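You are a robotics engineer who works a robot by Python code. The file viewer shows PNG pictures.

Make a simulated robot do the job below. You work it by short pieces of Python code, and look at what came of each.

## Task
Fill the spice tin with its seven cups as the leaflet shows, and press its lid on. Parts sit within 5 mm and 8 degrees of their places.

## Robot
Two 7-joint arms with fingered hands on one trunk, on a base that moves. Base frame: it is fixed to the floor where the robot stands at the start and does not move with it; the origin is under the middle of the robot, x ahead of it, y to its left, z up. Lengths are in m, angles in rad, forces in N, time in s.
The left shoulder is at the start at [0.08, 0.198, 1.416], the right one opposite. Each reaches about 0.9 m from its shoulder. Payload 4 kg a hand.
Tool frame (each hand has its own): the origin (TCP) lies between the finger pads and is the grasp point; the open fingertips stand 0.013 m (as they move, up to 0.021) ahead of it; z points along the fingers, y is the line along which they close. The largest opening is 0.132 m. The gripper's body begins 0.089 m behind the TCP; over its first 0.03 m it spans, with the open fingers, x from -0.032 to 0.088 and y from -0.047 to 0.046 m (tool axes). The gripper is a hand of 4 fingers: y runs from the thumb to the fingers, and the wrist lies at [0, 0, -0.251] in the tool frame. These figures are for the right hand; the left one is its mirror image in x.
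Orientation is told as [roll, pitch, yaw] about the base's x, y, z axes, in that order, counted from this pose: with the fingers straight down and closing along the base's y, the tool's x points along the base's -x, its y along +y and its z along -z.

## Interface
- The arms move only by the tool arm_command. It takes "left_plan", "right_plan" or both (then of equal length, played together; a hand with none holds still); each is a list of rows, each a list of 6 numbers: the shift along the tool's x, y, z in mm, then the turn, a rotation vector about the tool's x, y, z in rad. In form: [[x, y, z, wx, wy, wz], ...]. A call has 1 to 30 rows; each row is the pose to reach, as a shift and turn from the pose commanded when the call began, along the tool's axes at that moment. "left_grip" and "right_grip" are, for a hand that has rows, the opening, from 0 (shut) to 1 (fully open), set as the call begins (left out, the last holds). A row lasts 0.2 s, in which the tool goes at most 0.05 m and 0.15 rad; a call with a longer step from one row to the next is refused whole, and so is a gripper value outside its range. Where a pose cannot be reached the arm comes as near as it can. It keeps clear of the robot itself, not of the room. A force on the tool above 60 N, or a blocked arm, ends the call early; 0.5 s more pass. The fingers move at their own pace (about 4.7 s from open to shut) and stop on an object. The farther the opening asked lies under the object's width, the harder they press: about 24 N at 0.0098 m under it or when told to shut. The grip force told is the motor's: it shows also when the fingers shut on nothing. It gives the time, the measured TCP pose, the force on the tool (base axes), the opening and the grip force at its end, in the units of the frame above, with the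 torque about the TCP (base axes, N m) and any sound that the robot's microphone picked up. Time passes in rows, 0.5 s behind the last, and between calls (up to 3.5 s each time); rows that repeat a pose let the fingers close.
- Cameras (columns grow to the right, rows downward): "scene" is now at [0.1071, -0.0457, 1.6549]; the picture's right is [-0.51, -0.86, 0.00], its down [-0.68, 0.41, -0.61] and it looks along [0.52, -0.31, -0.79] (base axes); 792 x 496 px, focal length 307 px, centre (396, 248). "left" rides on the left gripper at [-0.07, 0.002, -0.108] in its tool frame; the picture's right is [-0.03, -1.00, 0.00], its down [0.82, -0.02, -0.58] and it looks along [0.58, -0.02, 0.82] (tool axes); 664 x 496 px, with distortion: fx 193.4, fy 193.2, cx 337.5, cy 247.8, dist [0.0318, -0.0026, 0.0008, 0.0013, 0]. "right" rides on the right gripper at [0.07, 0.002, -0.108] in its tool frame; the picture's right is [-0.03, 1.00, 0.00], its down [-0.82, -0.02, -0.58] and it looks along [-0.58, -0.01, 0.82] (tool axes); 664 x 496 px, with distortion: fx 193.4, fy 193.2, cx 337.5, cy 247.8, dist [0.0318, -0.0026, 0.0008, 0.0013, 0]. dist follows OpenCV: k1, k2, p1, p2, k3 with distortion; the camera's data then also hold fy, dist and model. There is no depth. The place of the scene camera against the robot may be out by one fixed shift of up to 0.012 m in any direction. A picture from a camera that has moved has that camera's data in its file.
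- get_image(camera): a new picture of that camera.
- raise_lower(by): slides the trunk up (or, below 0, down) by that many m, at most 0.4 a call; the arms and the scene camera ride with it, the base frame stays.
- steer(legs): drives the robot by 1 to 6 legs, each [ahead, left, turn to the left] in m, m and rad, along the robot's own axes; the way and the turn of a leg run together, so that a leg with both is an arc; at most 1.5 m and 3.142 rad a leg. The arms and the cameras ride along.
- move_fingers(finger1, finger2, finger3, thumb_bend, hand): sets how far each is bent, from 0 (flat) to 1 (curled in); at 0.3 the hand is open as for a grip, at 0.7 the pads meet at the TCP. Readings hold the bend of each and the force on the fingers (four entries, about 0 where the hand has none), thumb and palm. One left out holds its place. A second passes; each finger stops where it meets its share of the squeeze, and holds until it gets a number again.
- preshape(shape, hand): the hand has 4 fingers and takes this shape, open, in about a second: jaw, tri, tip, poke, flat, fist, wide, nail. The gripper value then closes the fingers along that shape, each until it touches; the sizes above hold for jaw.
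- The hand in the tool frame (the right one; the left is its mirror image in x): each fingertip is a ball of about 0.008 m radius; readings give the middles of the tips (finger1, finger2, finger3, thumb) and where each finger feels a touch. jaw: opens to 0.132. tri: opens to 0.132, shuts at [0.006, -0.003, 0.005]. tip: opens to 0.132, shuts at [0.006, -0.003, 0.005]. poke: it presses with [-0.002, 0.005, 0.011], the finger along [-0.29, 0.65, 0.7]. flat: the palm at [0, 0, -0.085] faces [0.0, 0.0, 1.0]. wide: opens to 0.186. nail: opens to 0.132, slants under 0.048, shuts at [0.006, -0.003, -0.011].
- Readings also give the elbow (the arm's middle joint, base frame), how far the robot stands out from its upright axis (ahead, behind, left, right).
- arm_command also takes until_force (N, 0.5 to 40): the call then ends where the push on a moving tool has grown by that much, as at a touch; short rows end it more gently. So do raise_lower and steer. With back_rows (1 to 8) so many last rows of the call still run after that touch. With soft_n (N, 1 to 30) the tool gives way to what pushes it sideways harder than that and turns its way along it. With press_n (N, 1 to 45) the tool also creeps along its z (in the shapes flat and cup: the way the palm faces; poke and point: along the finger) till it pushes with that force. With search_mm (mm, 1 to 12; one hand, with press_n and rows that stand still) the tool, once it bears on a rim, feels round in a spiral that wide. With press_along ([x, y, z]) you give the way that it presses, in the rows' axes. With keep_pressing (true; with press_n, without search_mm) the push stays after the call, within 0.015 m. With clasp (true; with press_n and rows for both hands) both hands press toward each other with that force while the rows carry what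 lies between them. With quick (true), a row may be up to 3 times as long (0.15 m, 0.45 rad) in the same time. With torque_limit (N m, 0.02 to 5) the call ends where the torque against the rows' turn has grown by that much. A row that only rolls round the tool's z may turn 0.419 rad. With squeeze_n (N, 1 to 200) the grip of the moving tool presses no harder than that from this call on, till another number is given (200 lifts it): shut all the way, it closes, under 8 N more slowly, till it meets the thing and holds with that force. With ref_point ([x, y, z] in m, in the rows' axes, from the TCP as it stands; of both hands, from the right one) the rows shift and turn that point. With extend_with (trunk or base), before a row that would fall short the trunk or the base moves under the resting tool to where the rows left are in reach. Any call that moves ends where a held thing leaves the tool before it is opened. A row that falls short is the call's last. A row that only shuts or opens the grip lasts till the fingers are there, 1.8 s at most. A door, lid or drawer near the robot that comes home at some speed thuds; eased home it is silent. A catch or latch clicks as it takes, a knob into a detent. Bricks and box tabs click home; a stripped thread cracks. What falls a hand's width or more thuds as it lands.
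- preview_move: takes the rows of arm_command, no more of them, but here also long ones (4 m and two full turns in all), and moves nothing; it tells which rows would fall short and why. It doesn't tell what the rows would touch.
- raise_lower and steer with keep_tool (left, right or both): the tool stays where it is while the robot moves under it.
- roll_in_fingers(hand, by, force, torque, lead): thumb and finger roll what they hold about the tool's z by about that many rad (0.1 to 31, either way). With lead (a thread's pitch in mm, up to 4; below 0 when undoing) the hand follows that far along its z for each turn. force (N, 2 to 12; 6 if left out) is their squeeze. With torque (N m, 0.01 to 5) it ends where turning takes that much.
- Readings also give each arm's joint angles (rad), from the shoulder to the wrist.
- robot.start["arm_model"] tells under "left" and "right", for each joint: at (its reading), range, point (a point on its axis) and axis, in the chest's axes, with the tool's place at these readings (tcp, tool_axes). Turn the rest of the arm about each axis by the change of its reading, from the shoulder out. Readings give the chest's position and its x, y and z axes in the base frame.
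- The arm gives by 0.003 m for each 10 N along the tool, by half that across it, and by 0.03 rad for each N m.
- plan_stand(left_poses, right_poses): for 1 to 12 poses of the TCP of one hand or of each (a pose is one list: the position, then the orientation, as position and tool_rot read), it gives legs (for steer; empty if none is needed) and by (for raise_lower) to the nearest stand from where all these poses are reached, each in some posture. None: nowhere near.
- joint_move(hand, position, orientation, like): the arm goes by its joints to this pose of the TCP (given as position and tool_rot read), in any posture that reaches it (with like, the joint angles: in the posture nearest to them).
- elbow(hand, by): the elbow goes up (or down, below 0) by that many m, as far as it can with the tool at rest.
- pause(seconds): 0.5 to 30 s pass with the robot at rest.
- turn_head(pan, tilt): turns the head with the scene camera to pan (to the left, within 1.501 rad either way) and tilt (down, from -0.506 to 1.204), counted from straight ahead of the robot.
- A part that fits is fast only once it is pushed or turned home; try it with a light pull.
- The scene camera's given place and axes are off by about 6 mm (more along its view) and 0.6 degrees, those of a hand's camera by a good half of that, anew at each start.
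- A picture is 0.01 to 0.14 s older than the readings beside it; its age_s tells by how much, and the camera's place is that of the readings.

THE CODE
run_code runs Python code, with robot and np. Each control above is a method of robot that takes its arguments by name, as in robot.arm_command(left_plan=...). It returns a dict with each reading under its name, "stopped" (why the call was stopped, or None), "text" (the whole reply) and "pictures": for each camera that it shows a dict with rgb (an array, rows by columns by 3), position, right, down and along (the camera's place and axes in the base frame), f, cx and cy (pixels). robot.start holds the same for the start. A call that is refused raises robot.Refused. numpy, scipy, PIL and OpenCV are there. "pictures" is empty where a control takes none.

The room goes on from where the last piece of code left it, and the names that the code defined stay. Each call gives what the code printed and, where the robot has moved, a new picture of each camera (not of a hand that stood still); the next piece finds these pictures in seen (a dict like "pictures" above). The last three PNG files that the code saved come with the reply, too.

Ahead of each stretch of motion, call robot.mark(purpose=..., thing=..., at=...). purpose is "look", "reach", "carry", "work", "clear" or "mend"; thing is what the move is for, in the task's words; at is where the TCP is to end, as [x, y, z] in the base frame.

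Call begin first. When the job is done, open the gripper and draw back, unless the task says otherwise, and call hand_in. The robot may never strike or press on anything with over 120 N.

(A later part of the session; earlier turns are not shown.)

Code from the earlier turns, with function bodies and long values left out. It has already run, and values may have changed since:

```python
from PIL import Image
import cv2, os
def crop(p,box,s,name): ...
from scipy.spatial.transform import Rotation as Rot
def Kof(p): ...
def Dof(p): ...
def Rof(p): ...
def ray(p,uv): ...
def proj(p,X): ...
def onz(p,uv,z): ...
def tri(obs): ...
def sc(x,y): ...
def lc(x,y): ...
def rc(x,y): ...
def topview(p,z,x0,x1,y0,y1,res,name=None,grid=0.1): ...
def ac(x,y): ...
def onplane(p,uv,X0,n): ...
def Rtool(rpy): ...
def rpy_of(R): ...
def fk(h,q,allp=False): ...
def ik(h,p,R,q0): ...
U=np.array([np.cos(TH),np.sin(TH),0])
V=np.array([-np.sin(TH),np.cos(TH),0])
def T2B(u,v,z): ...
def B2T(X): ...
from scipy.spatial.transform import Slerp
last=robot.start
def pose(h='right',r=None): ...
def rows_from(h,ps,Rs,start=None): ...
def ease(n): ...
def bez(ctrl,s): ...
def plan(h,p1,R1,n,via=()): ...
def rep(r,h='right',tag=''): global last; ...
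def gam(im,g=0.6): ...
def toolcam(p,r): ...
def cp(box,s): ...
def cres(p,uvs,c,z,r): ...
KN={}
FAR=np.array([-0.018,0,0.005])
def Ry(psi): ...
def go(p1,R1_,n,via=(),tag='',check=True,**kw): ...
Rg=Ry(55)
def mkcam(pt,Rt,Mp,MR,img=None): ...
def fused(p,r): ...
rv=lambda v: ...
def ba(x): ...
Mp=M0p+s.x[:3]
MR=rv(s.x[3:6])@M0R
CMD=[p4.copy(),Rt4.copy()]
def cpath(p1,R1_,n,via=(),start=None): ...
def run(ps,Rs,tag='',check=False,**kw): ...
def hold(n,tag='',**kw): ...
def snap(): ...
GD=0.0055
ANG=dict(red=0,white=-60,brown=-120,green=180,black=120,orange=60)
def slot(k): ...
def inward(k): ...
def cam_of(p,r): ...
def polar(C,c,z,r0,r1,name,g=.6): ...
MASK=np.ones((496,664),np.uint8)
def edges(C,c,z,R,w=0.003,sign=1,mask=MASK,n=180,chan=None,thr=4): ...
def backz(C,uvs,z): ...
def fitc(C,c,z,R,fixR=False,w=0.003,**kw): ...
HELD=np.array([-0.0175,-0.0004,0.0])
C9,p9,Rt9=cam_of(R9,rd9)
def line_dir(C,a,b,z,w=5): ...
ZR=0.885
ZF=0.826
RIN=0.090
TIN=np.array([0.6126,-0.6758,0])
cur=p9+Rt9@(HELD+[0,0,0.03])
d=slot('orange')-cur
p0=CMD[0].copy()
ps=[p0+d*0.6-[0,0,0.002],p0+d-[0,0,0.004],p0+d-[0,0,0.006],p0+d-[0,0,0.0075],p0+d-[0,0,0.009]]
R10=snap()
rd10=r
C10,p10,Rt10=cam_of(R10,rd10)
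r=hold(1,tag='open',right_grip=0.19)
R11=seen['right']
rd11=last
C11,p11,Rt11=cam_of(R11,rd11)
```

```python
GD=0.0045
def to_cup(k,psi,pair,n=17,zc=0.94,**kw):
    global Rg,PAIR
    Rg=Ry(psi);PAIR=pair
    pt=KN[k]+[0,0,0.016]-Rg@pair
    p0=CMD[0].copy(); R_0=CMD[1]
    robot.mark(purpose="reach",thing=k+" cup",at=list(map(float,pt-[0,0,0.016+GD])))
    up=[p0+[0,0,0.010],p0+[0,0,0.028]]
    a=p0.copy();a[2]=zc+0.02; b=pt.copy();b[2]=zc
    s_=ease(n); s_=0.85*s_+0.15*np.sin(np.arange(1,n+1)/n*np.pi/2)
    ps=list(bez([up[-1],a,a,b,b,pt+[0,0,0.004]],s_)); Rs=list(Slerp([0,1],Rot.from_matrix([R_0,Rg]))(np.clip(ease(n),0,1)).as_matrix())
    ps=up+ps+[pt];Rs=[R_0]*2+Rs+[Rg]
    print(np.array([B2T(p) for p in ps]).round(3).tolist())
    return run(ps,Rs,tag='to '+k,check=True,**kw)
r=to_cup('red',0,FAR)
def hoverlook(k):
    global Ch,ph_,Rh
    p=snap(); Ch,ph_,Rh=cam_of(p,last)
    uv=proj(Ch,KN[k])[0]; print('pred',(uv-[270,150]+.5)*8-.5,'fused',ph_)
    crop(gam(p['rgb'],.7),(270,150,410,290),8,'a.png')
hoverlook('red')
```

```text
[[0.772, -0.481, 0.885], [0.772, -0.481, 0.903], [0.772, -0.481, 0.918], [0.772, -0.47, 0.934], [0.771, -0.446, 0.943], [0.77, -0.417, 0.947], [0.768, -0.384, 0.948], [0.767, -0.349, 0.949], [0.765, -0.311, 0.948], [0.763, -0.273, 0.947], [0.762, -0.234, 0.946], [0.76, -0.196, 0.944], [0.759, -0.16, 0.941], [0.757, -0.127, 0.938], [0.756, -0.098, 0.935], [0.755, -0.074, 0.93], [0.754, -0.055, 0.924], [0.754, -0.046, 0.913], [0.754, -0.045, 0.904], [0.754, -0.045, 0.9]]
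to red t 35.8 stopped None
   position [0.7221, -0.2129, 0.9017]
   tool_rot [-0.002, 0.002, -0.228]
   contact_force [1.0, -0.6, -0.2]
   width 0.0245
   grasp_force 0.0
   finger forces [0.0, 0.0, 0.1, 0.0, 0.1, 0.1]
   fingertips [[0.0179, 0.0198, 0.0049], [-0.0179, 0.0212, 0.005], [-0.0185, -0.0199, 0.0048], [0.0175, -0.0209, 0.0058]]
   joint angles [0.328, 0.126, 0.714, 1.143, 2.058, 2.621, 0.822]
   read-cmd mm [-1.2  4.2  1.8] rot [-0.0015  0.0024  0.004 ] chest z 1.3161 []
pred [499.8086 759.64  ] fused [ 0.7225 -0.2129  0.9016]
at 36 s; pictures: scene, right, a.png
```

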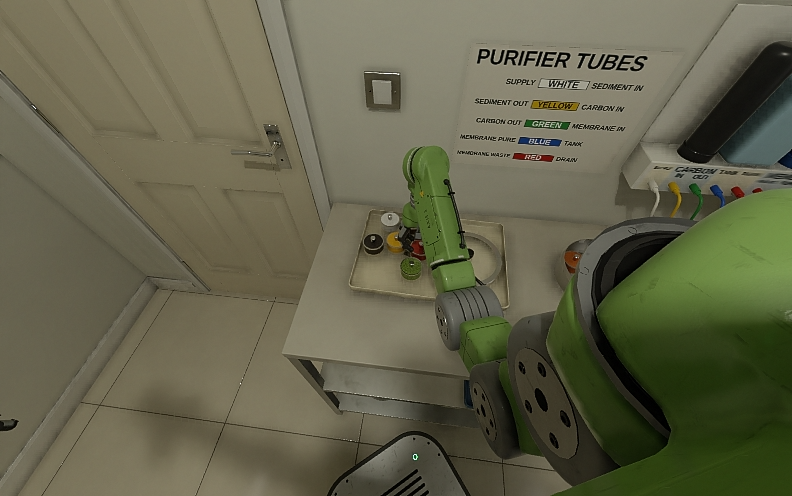

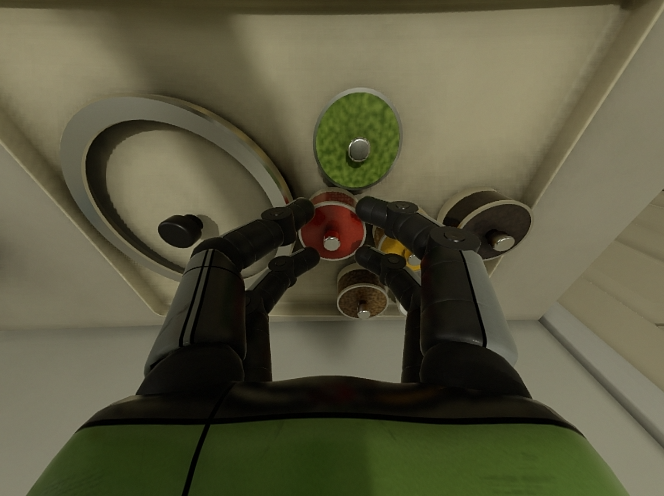

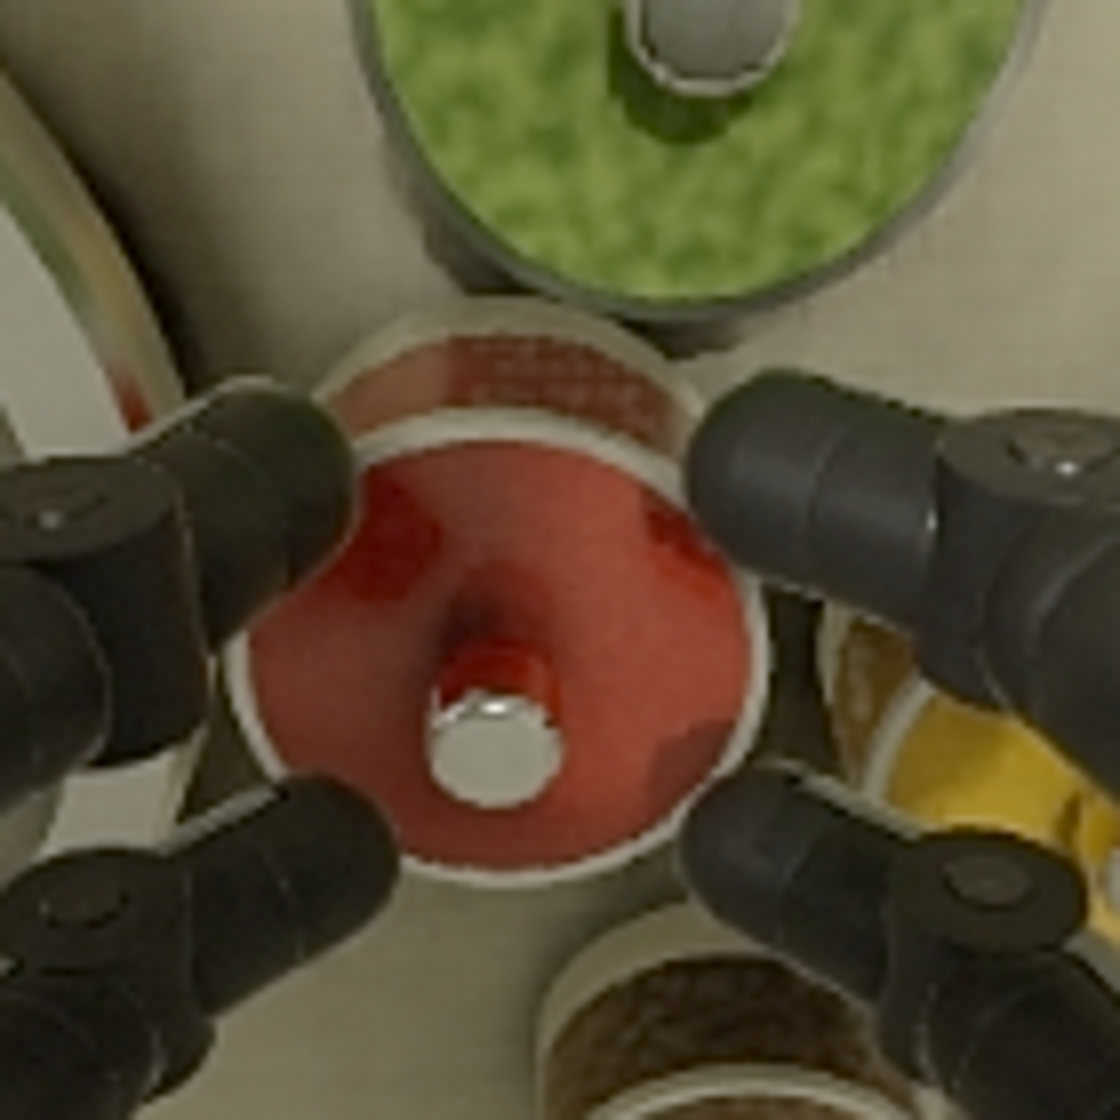

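```python
fh=cp((270,150),8)
def grasp(k,px,sq=24,nrow=7):
    global Cg,pg_,Rgm
    X=onz(Ch,fh([px])[0],KN[k][2]); print('knob',X,'was',KN[k]); KN[k]=X
    tgt=X-[0,0,GD]-Rg@(PAIR+[0.0003,-0.0002,0])
    pc=CMD[0]+tgt-ph_
    r=run(*cpath(pc,Rg,4,via=[pc+[0,0,0.016]]),tag='down',until_force=4)
    assert not r['stopped']
    Cg,pg_,Rgm=cam_of(snap(),r); e=tgt-pg_; print('left over',e)
    crop(gam(Cg['rgb'],.7),(270,150,410,290),6,'b.png')
    assert np.linalg.norm(e)<0.004
    r=run([CMD[0]+e*0.9]*nrow,[Rg]*nrow,tag='close',right_grip=0.0,squeeze_n=sq)
    Cg,pg_,Rgm=cam_of(snap(),r); print('now',pg_,tgt-pg_,r.get('right_touch'))
    crop(gam(Cg['rgb'],.7),(270,150,410,290),8,'a.png')
grasp('red',(495,757))
Cred=Ch
```

```text
knob [ 0.7404 -0.2216  0.8789] was [ 0.7408 -0.2212  0.8789]
down t 37.1 stopped None
   position [0.7227, -0.2188, 0.8787]
   tool_rot [-0.002, 0.002, -0.228]
   contact_force [0.1, 0.1, 3.4]
   width 0.0245
   grasp_force 0.1
   finger forces [1.1, 1.1, 0.0, 0.1, 0.1, 0.0]
   fingertips [[0.0179, 0.0198, 0.0049], [-0.0179, 0.0212, 0.005], [-0.0185, -0.0199, 0.0048], [0.0175, -0.0209, 0.0058]]
   joint angles [0.34, 0.147, 0.618, 1.176, 2.138, 2.52, 0.89]
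   read-cmd mm [-1.2  2.7  1. ] rot [-0.0015  0.0024  0.004 ] chest z 1.3161 []
left over [0.0003 0.0019 0.001 ]
close t 38.6 stopped None
   position [0.7232, -0.2184, 0.878]
   tool_rot [-0.004, 0.002, -0.228]
   contact_force [0.5, -0.3, 0.8]
   width 0.0013
   grasp_force 3.0
   finger forces [0.1, 3.7, 3.7, 0.0, 0.0, 0.0]
   fingertips [[0.0182, 0.0065, 0.0054], [-0.0181, 0.0122, 0.0049], [-0.0172, -0.0127, 0.0051], [0.0182, -0.0048, 0.005]]
   joint angles [0.337, 0.15, 0.616, 1.173, 2.138, 2.522, 0.892]
   read-cmd mm [-1.   1.4 -0.6] rot [-0.0034  0.0029  0.004 ] chest z 1.3161 []
now [ 0.7237 -0.2182  0.8783] [-0.0005  0.0009  0.0011] [None, [-0.0173, 0.0058, 0.0047], [-0.0172, -0.0071, 0.0055], None]
at 39 s; pictures: scene, right, b.png, a.png
```

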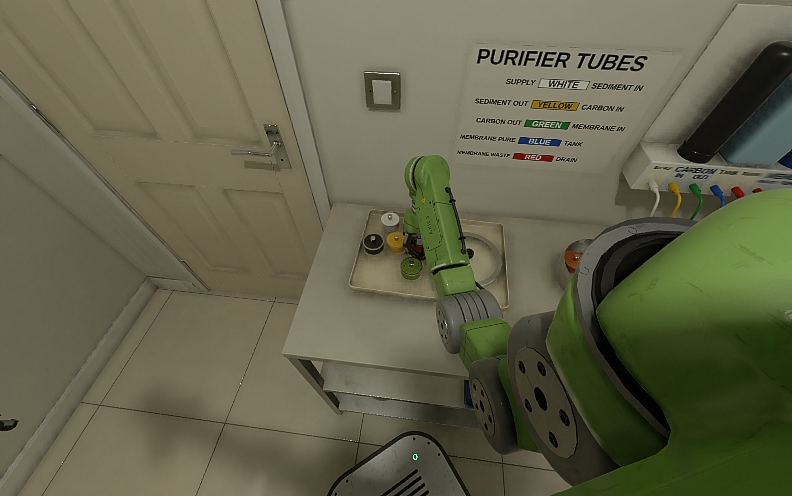

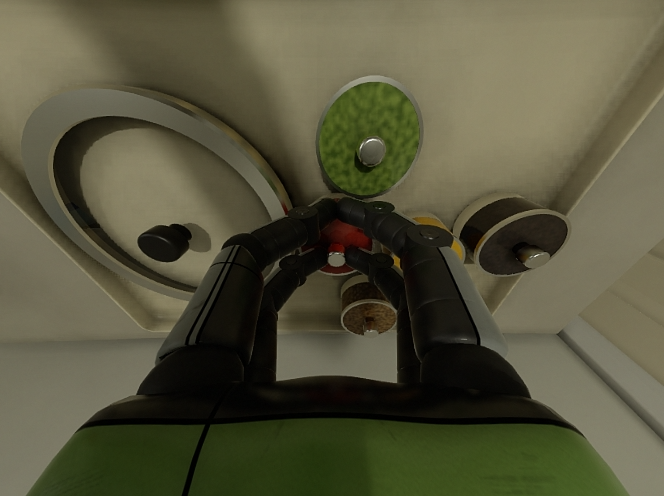

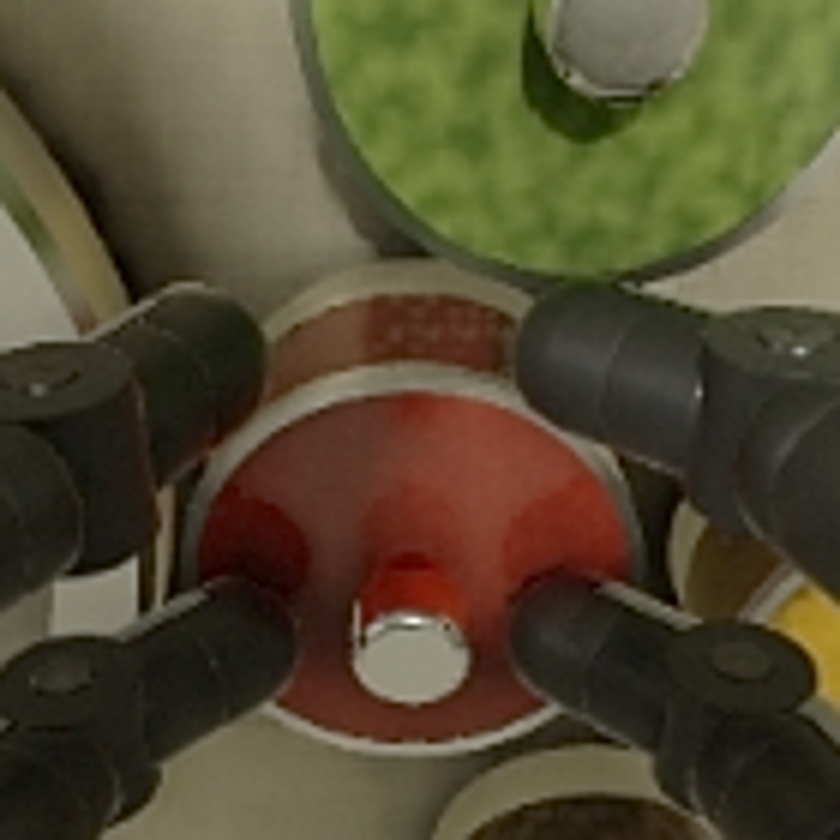

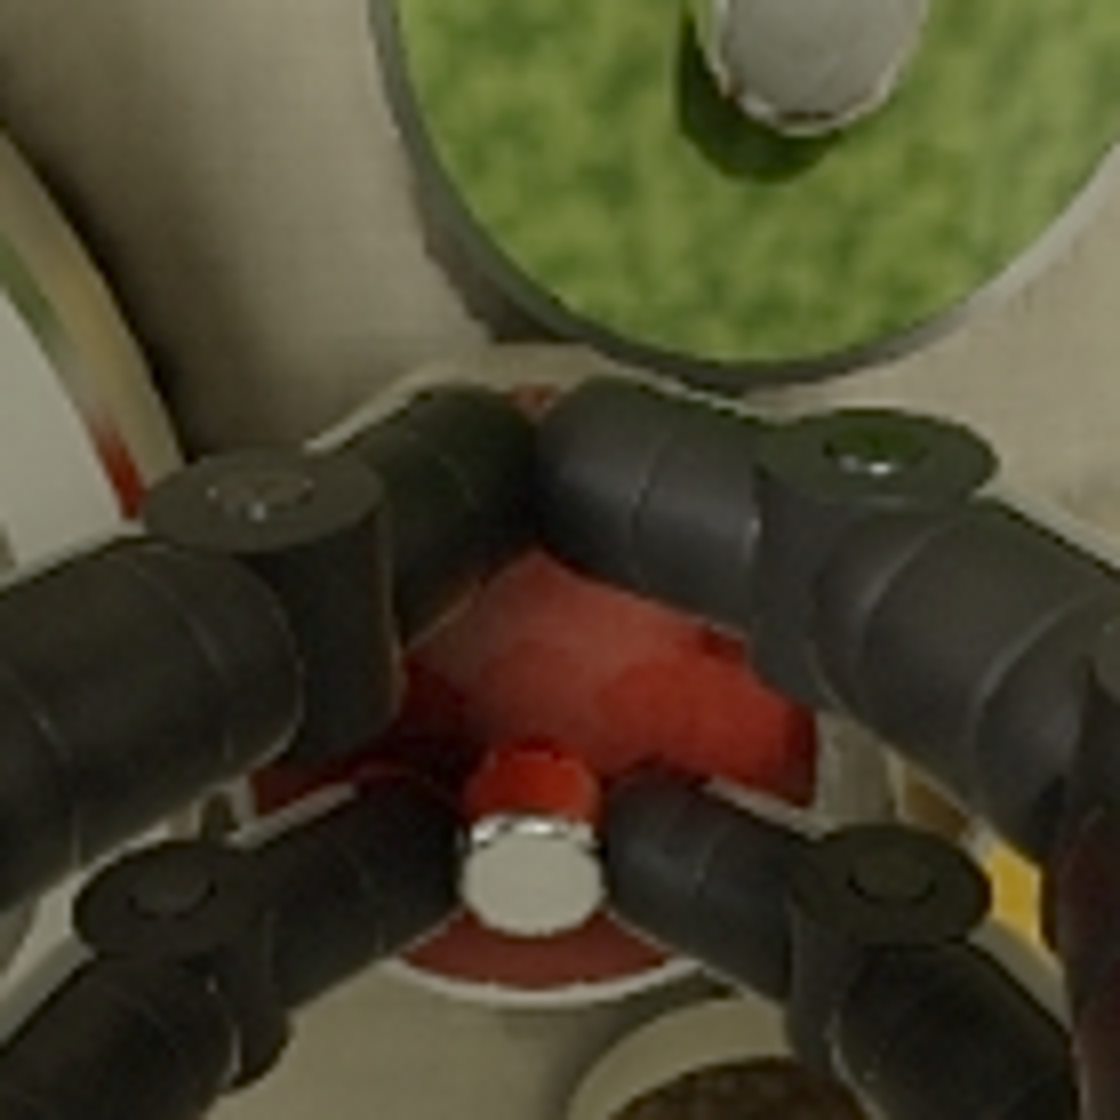

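```python
OFF=np.array([0.0003,0.002,0.001])
def tang(k):
    a=np.radians(ANG[k]); return -np.sin(a)*U+np.cos(a)*V
def carry(k,psi,inw=0.005,tg=0.0,n=18,zh=0.950):
    global Rg,HELD,ZPICK
    ZPICK=pg_[2]
    R_0=CMD[1];Rg=Ry(psi); HELD=np.array([PAIR[0]+0.0004,-0.0004,0])
    tgt=slot(k)+(0 if k=='yellow' else inw*inward(k)+tg*tang(k))
    robot.mark(purpose="carry",thing=k+" cup",at=list(map(float,slot(k)-Rg@HELD+[0,0,0.879])))
    ph=tgt-Rg@HELD; ph[2]=zh; ph-=OFF
    p0=CMD[0].copy(); up=[p0+[0,0,0.005],p0+[0,0,0.017],p0+[0,0,0.035],p0+[0,0,0.055]]
    a=p0.copy();a[2]=0.972;b=ph.copy();b[2]=0.965
    s_=ease(n); s_=0.85*s_+0.15*np.sin(np.arange(1,n+1)/n*np.pi/2)
    ps=up+list(bez([up[-1],a,a,b,ph],s_)); Rs=[R_0]*4+list(Slerp([0,1],Rot.from_matrix([R_0,Rg]))(np.clip(ease(n),0,1)).as_matrix())
    print(np.array([B2T(p) for p in ps]).round(3).tolist())
    return run(ps,Rs,tag='carry '+k,check=True)
def rel(c,T=None):
    d=B2T(np.r_[np.array(c)[:2]-(TIN if T is None else T)[:2],0]); return round(float(np.hypot(d[0],d[1]))*1000,1),round(float(np.degrees(np.arctan2(d[1],d[0]))),1)
PLACED={'orange':0.0605*(np.cos(np.radians(59.4))*U+np.sin(np.radians(59.4))*V)}
ZK=0.8793; ZS=0.8636
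def circ(im,C,c,z,R,col,box,s_):
    a=np.linspace(0,2*np.pi,90); uv=proj(C,np.c_[c[0]+R*np.cos(a),c[1]+R*np.sin(a),np.full(90,z)])
    for q in (uv-box[:2]+.5)*s_-.5: cv2.circle(im,(int(round(q[0])),int(round(q[1]))),1,col,-1)
def tinlook(box=(190,20,490,300),s_=4,name='a.png'):
    global Ct,pt_,Rtt,TIN
    p=snap(); Ct,pt_,Rtt=cam_of(p,last)
    c,R,n,e=fitc(Ct,TIN,ZR,RIN,w=0.004)
    o=Ct['position']; k_=RIN/R
    cs=o[:2]+(c-o[:2])*k_; zs=o[2]+(ZR-o[2])*k_
    # shift the pose so that the rim keeps its known height
    pt_[2]+=ZR-zs; Ct=mkcam(pt_,Rtt,Mp,MR,p['rgb'])
    TIN=np.r_[cs,0]; print('tin',cs,'R',round(R,4),'dz',round(ZR-zs,4),n,e,'tcp',pt_)
    try: print('floor',fitc(Ct,TIN,ZF,RIN,sign=-1,thr=1.5,fixR=True))
    except Exception as ex: print('floor none')
    print('held at',rel(pt_+Rtt@(HELD+[0,0,0.03])))
    im=np.array(Image.fromarray(gam(p['rgb'],.6)).crop(box).resize(((box[2]-box[0])*s_,(box[3]-box[1])*s_),Image.BICUBIC))
    b=np.array(box)
    circ(im,Ct,TIN,ZR,RIN,(0,255,255),b,s_)
    for k,d in PLACED.items():
        circ(im,Ct,TIN+d,ZS,0.0272,(255,0,255),b,s_); circ(im,Ct,TIN+d,ZK,0.0001,(255,0,255),b,s_)
        print(k,'knob pred',((proj(Ct,TIN+d+[0,0,ZK])[0]-b[:2]+.5)*s_-.5).round(0))
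    Image.fromarray(im).save(name)
    crop(gam(p['rgb'],.7),(290,180,390,290),8,'b.png')
r=carry('red',-3,inw=0.005,tg=-0.004); tinlook()
```

```text
[[0.755, -0.047, 0.884], [0.755, -0.047, 0.896], [0.755, -0.047, 0.914], [0.755, -0.047, 0.934], [0.756, -0.05, 0.948], [0.757, -0.066, 0.958], [0.758, -0.089, 0.962], [0.76, -0.116, 0.965], [0.763, -0.147, 0.966], [0.765, -0.181, 0.966], [0.768, -0.217, 0.966], [0.77, -0.255, 0.966], [0.773, -0.292, 0.965], [0.776, -0.33, 0.964], [0.778, -0.366, 0.963], [0.781, -0.4, 0.962], [0.783, -0.431, 0.96], [0.785, -0.459, 0.958], [0.787, -0.482, 0.956], [0.788, -0.5, 0.954], [0.789, -0.514, 0.952], [0.789, -0.522, 0.949]]
carry red t 44.4 stopped None
   position [0.6484, -0.6859, 0.9501]
   tool_rot [-0.003, 0.009, -0.284]
   contact_force [-0.8, 0.2, 0.0]
   width 0.0021
   grasp_force 2.4
   finger forces [0.0, 2.8, 2.9, 0.1, 0.0, 0.1]
   fingertips [[0.0176, 0.008, 0.0043], [-0.0181, 0.0122, 0.0049], [-0.0172, -0.0127, 0.0051], [0.0182, -0.0048, 0.005]]
   joint angles [1.26, 0.651, 0.546, 0.646, 2.265, 2.344, 0.157]
   read-cmd mm [-0.   3.2  1.1] rot [-0.0004  0.0095  0.0004] chest z 1.3169 []
tin [ 0.6132 -0.6758] R 0.0899 dz 0.0001 88 0.09 tcp [ 0.6488 -0.6858  0.9498]
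floor (array([ 0.6157, -0.6762]), 0.09, 113, 0.29)
held at (54.2, -3.1)
orange knob pred [819. 677.]
at 44 s; pictures: scene, right, a.png, b.png
```

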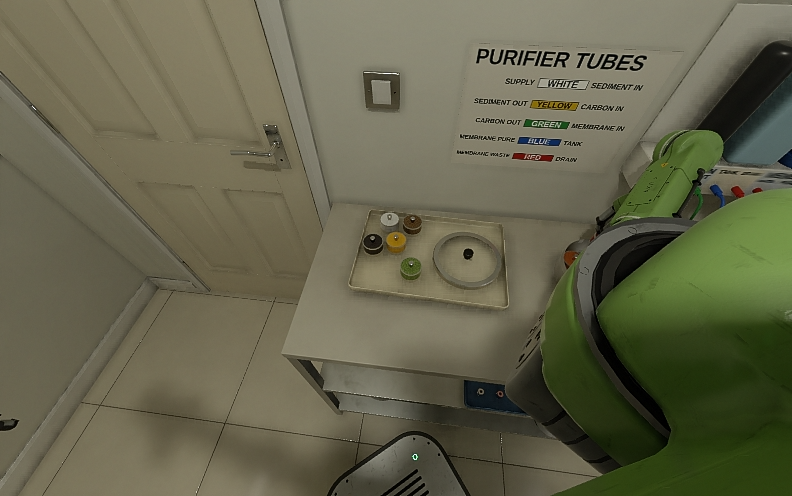

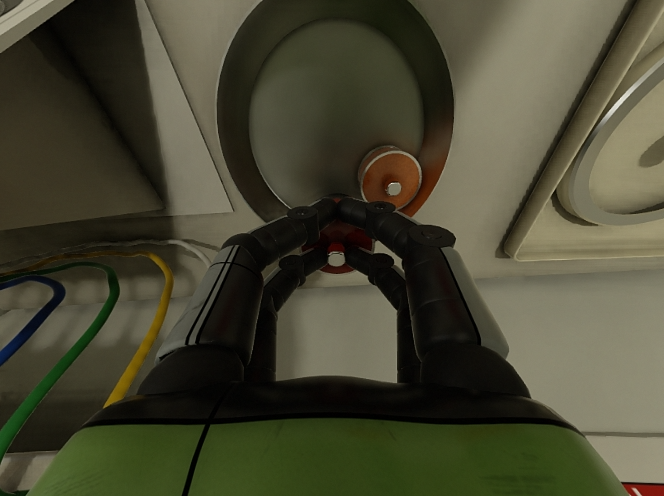

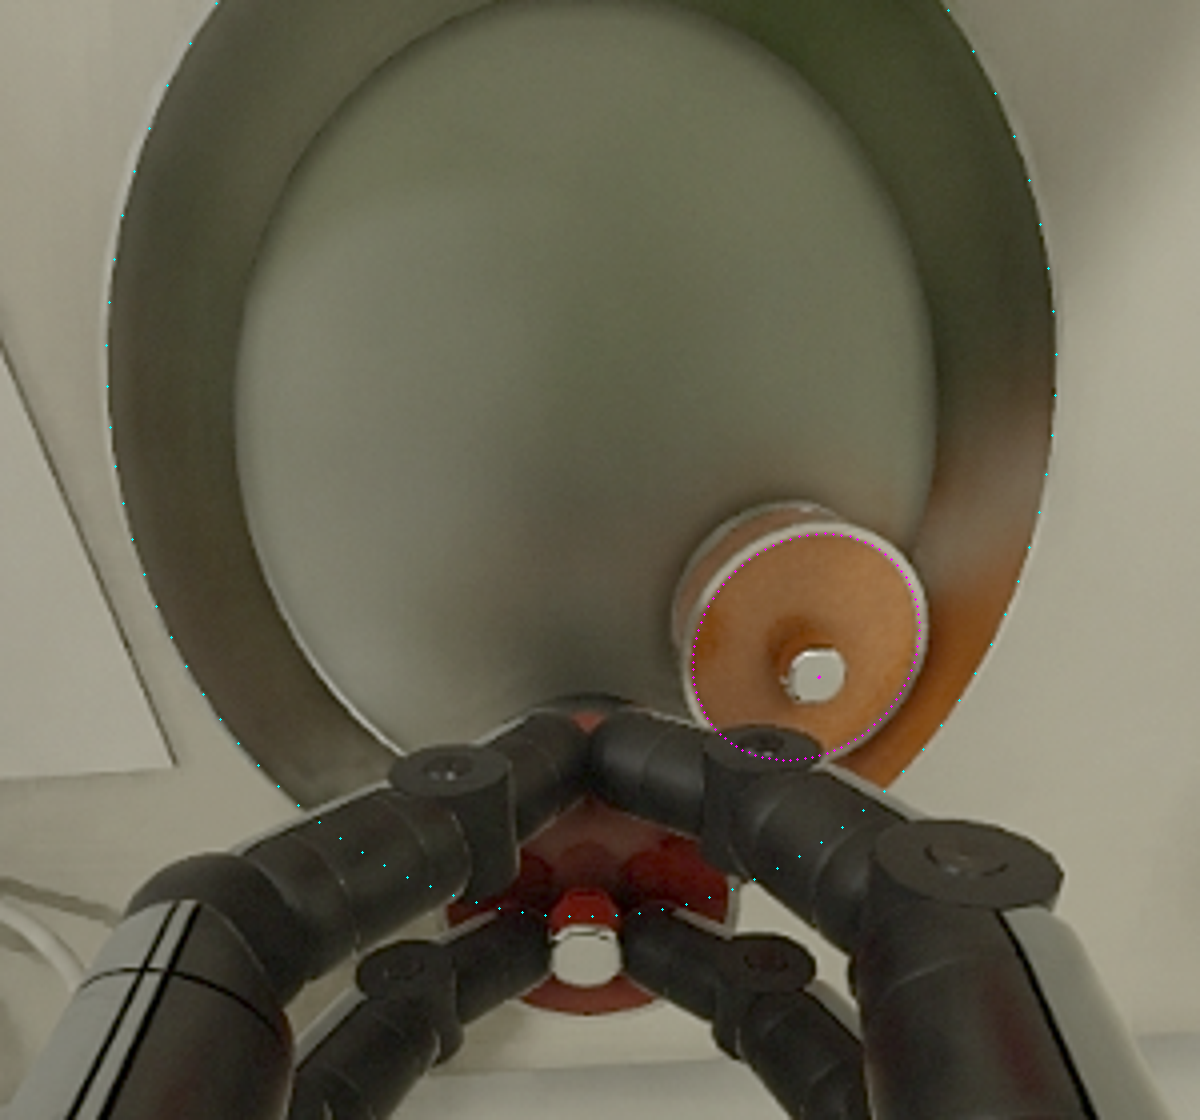

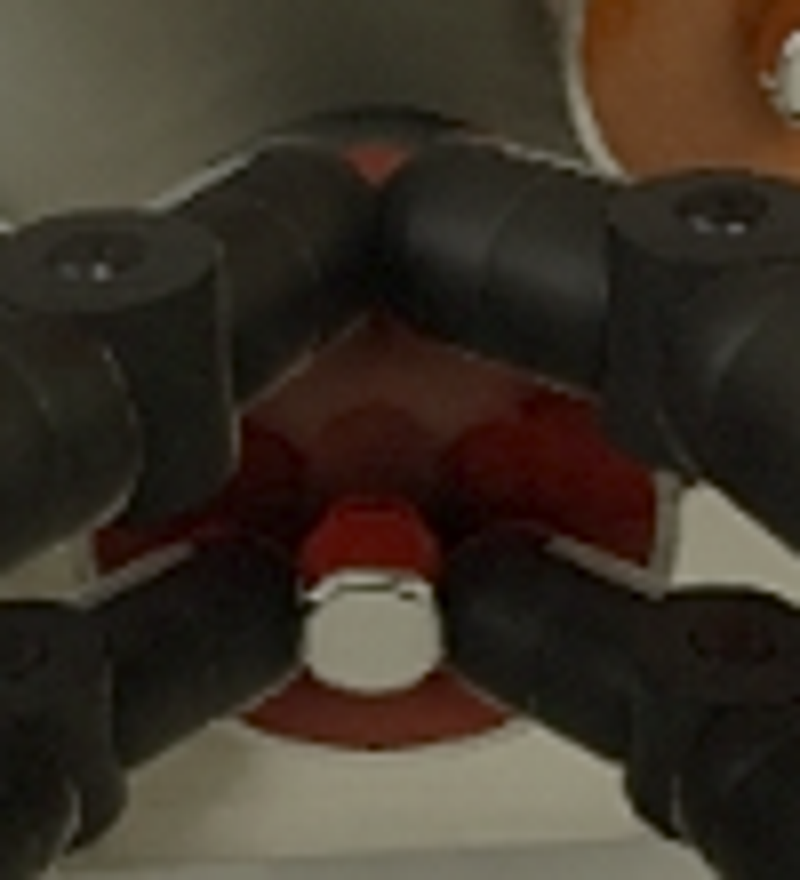

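```python
def polar_pt(rad,ang): a=np.radians(ang); return TIN+rad/1000*(np.cos(a)*U+np.sin(a)*V)
def lower(rad,ang,dz=0.005,n=8,**kw):
    cur=pt_+Rtt@(HELD+[0,0,0.03]); d=polar_pt(rad,ang)-cur; d[2]=ZPICK+dz-pt_[2]; print('d',d)
    pc=CMD[0]+d
    r=run(*cpath(pc,Rg,n,via=[pc-[0,0,d[2]],pc-[0,0,d[2]*.8]]),tag='lower',until_force=3)
    tinlook(box=(140,0,540,300),s_=3)
    return r
r=lower(56.5,-5.5)
```

```text
d [ 0.0014 -0.0029 -0.0665]
lower t 47.6 stopped None
   position [0.6508, -0.6893, 0.8842]
   tool_rot [-0.003, 0.009, -0.284]
   contact_force [-0.2, -0.7, -2.0]
   width 0.0021
   grasp_force 3.0
   finger forces [0.0, 2.8, 2.8, 0.1, 0.0, 0.1]
   fingertips [[0.0178, 0.0079, 0.0051], [-0.0181, 0.0122, 0.0049], [-0.0172, -0.0127, 0.0051], [0.0182, -0.0048, 0.005]]
   joint angles [1.26, 0.702, 0.342, 0.651, 2.419, 2.101, 0.311]
   read-cmd mm [0.9 2.7 1.7] rot [-0.0004  0.0095  0.0004] chest z 1.3169 []
tin [ 0.613  -0.6766] R 0.0891 dz 0.001 61 0.01 tcp [ 0.651  -0.6895  0.8848]
floor (array([ 0.6135, -0.6768]), 0.09, 75, 0.09)
held at (57.5, -5.2)
orange knob pred [850. 651.]
at 48 s; pictures: scene, right, a.png, b.png
```

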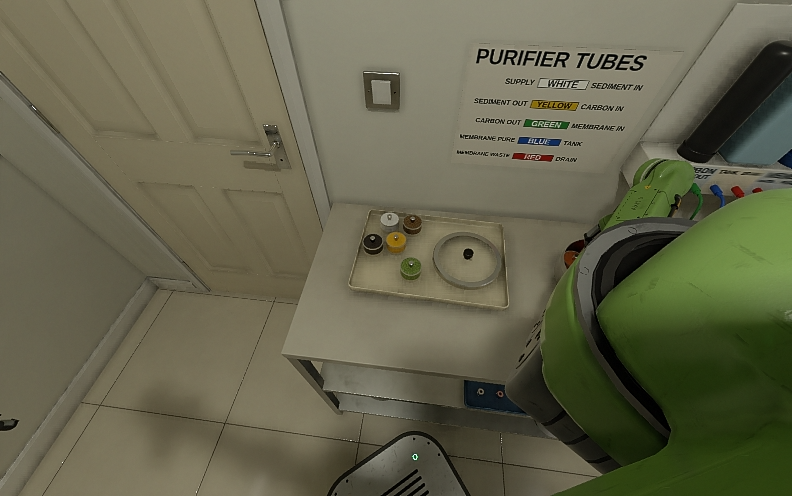

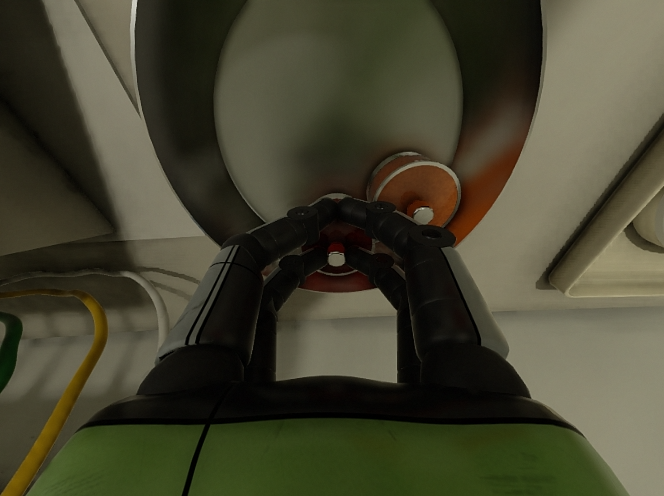

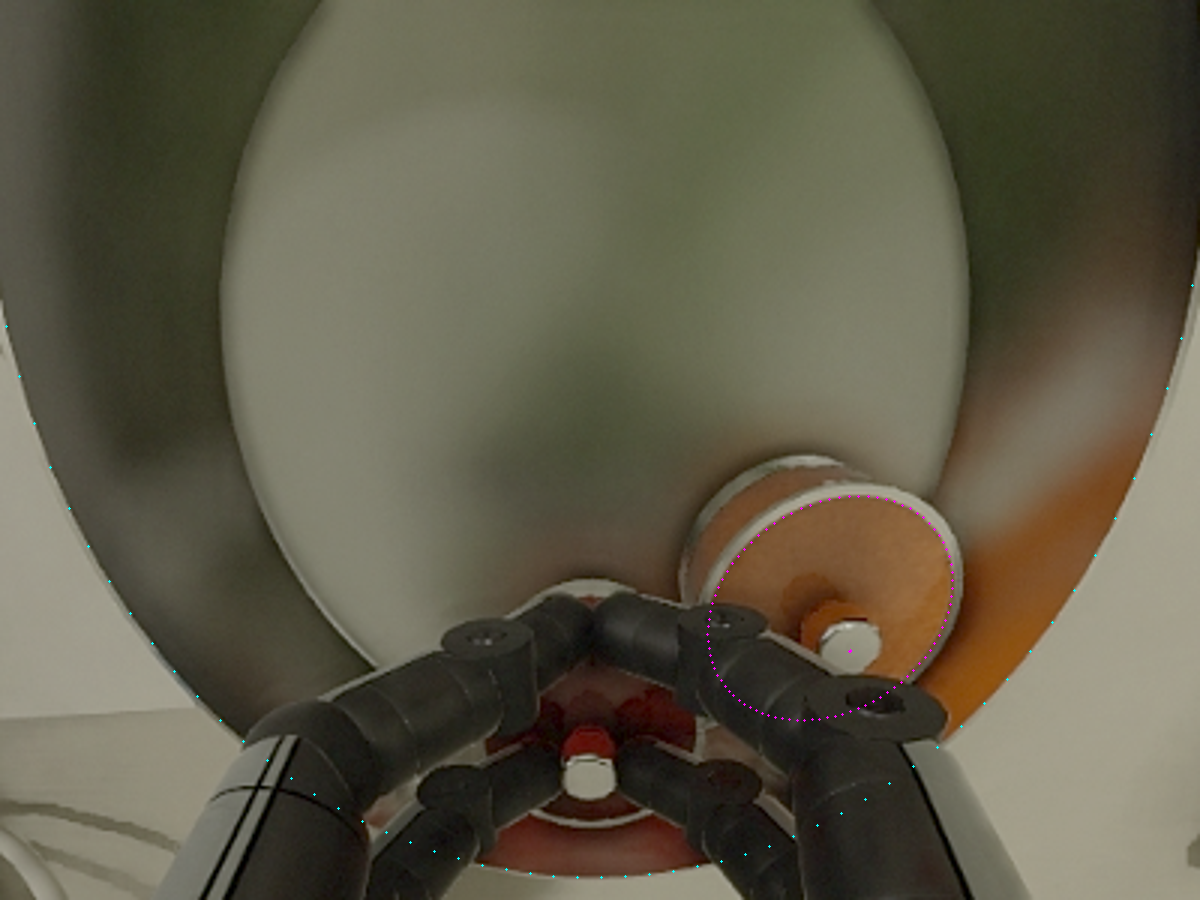

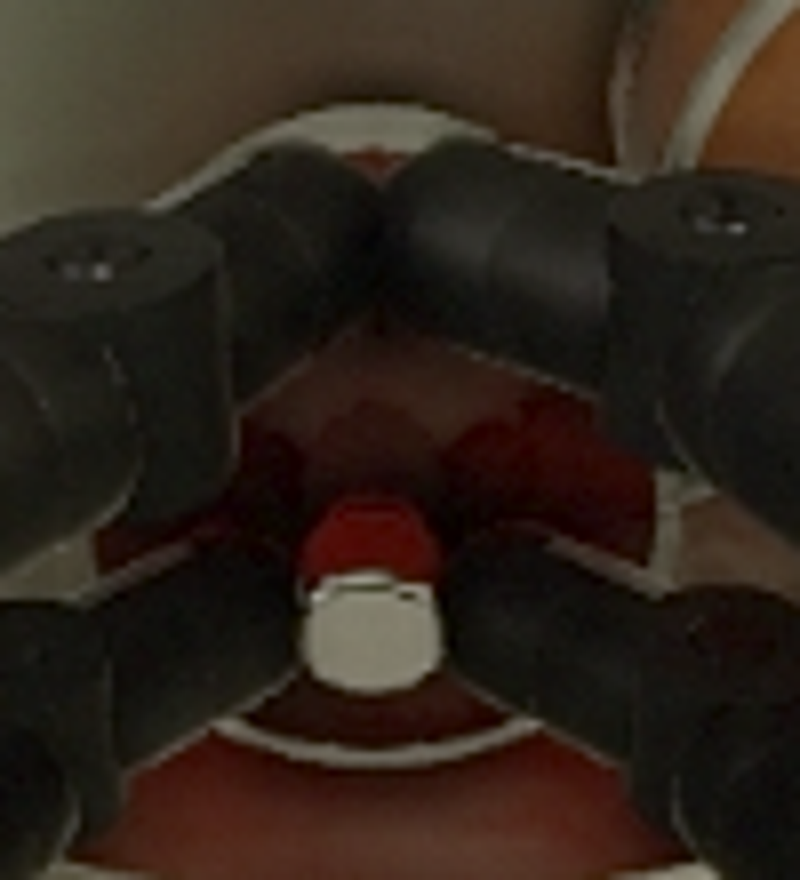

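```python
def seat(k,rad,ang,zt=0.879,extra=np.zeros(3)):
    cur=pt_+Rtt@(HELD+[0,0,0.03]); d=polar_pt(rad,ang)-cur+extra; d[2]=0; dz=pt_[2]-zt; print('d',d,dz)
    p0=CMD[0].copy()
    ps=[p0+d*0.55-[0,0,dz*.2],p0+d*.95-[0,0,dz*.45],p0+d-[0,0,dz*.75],p0+d-[0,0,dz]]
    r=run(ps,[Rg]*len(ps),tag='set',until_force=3)
    tinlook(box=(140,0,540,300),s_=3)
    c=pt_+Rtt@(HELD+[0,0,0.03])-TIN; c[2]=0; PLACED[k]=c
    return r
r=seat('red',60.3,0.0,extra=0.0008*V)
```

```text
d [0.0044 0.0051 0.    ] 0.00579162053466209
set t 48.9 stopped None
   position [0.6553, -0.6835, 0.879]
   tool_rot [-0.003, 0.009, -0.284]
   contact_force [0.0, 0.6, 0.2]
   width 0.0018
   grasp_force 3.0
   finger forces [0.0, 2.8, 3.2, 0.0, 0.0, 0.0]
   fingertips [[0.0178, 0.0079, 0.0051], [-0.0181, 0.0122, 0.0049], [-0.0172, -0.0127, 0.0051], [0.0182, -0.0048, 0.005]]
   joint angles [1.25, 0.696, 0.333, 0.656, 2.429, 2.086, 0.33]
   read-cmd mm [1.1 3.4 2.3] rot [-0.0004  0.0095  0.0004] chest z 1.3169 []
tin [ 0.6137 -0.6763] R 0.0897 dz 0.0004 59 0.02 tcp [ 0.6555 -0.6834  0.8792]
floor (array([ 0.614 , -0.6765]), 0.09, 73, 0.1)
held at (59.6, 1.3)
orange knob pred [829. 654.]
at 49 s; pictures: scene, right, a.png, b.png
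```

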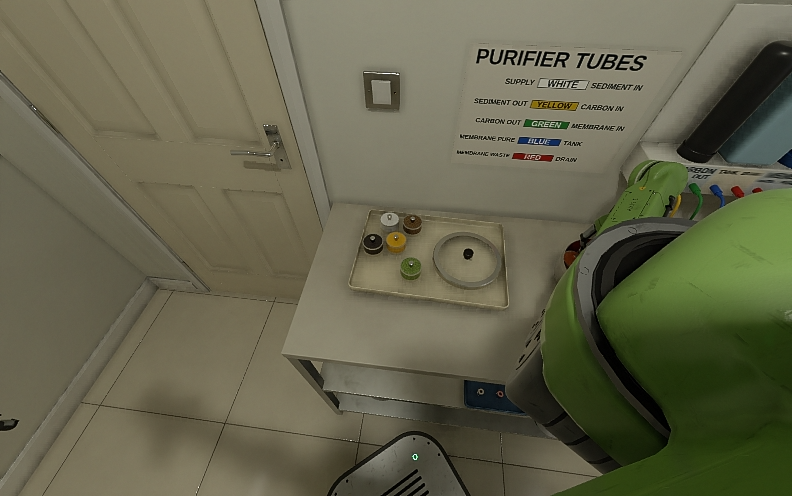

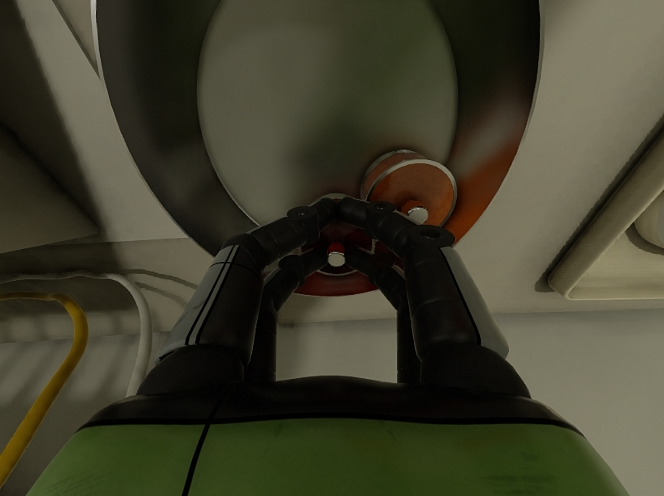

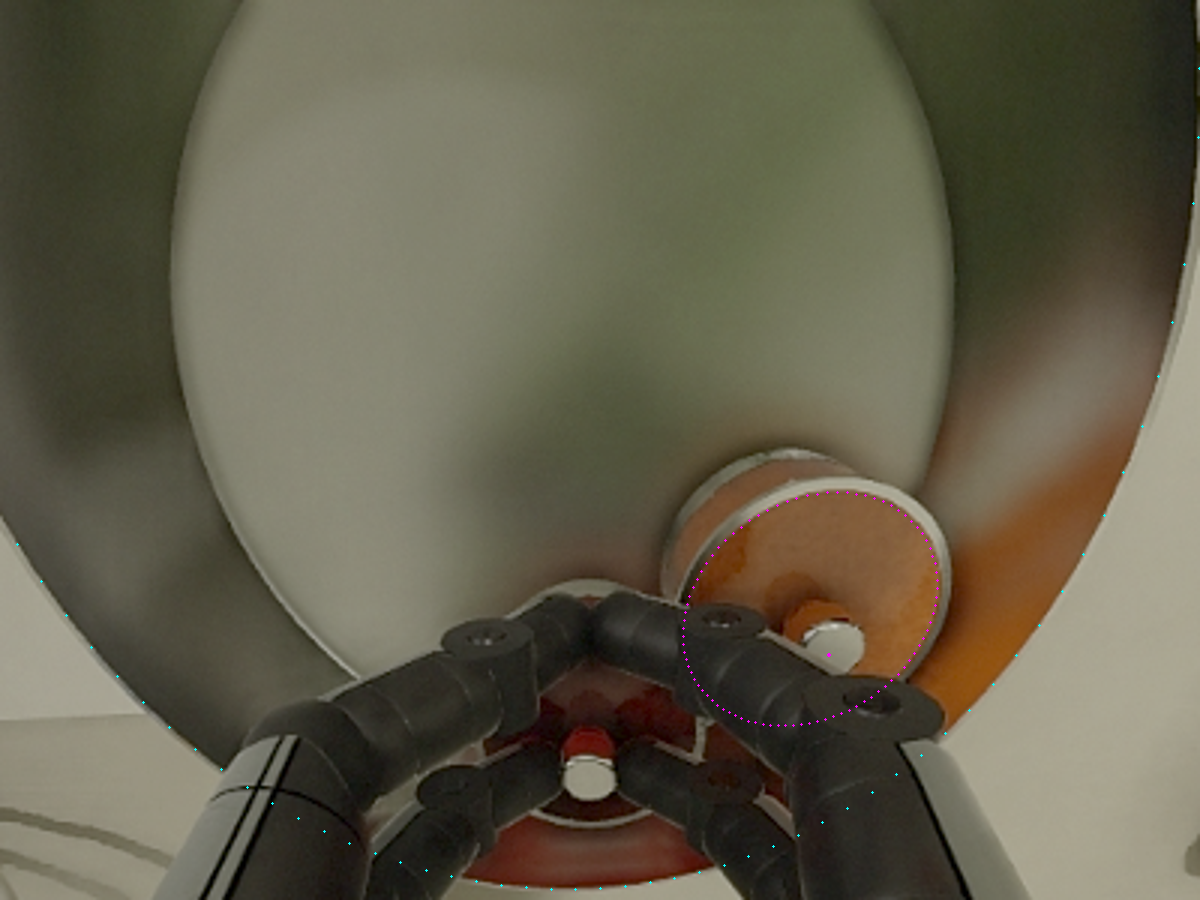

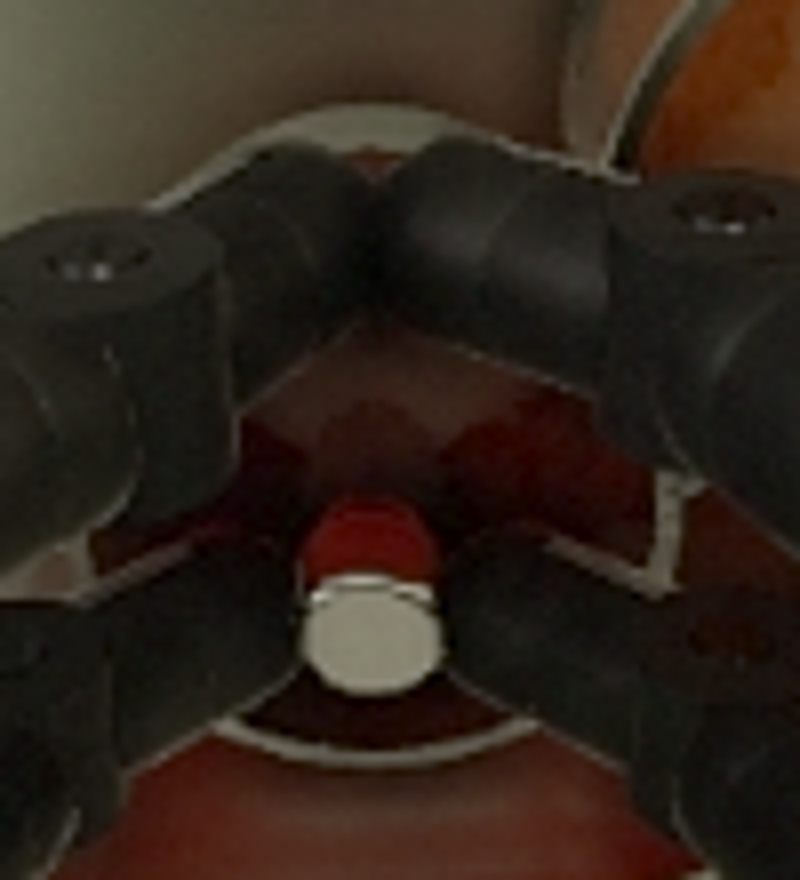

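```python
def satur(C):
    a=C['rgb'].astype(float); return a.min(2)
def fitcup(C,c,mask=MASK,fixR=True,w=0.003,sign=1):
    return fitc(C,c,ZS,0.0272,fixR=fixR,w=w,chan=satur(C),mask=mask,n=90,sign=sign)
ft=cp((140,0),3)
o=fitcup(Ct,TIN+PLACED['orange']+0.002*tang('orange')); print(o,rel(o[0]))
o2=fitcup(Ct,o[0],fixR=False); print(o2,rel(o2[0]))
print('knob',rel(onz(Ct,ft([(835,650)])[0],ZK)))
print('dist',np.linalg.norm(o[0]-(TIN+PLACED['red'])[:2]))
o3=fitc(Ct,o[0],0.8635,0.0295,w=0.0015,sign=-1,n=90); print('outer',o3,rel(o3[0]))
polar(Ct,o[0],0.8640,0.02,0.04,'c.png')
polar(Ct,o[0],0.8275,0.02,0.04,'b.png')
crop(gam(Ct['rgb'],.6),(340,135,480,265),9,'a.png')
```

```text
(array([ 0.6553, -0.6319]), 0.0272, 42, 0.19) (60.8, 60.1)
(array([ 0.6561, -0.6326]), np.float64(0.02809292964741339), 42, 0.1) (60.9, 59.1)
knob (61.0, 60.6)
dist 0.059165536237375936
outer (array([ 0.6559, -0.6331]), np.float64(0.030354418268723548), 42, 0.11) (60.4, 59.0)
at 49 s; pictures: c.png, b.png, a.png
```

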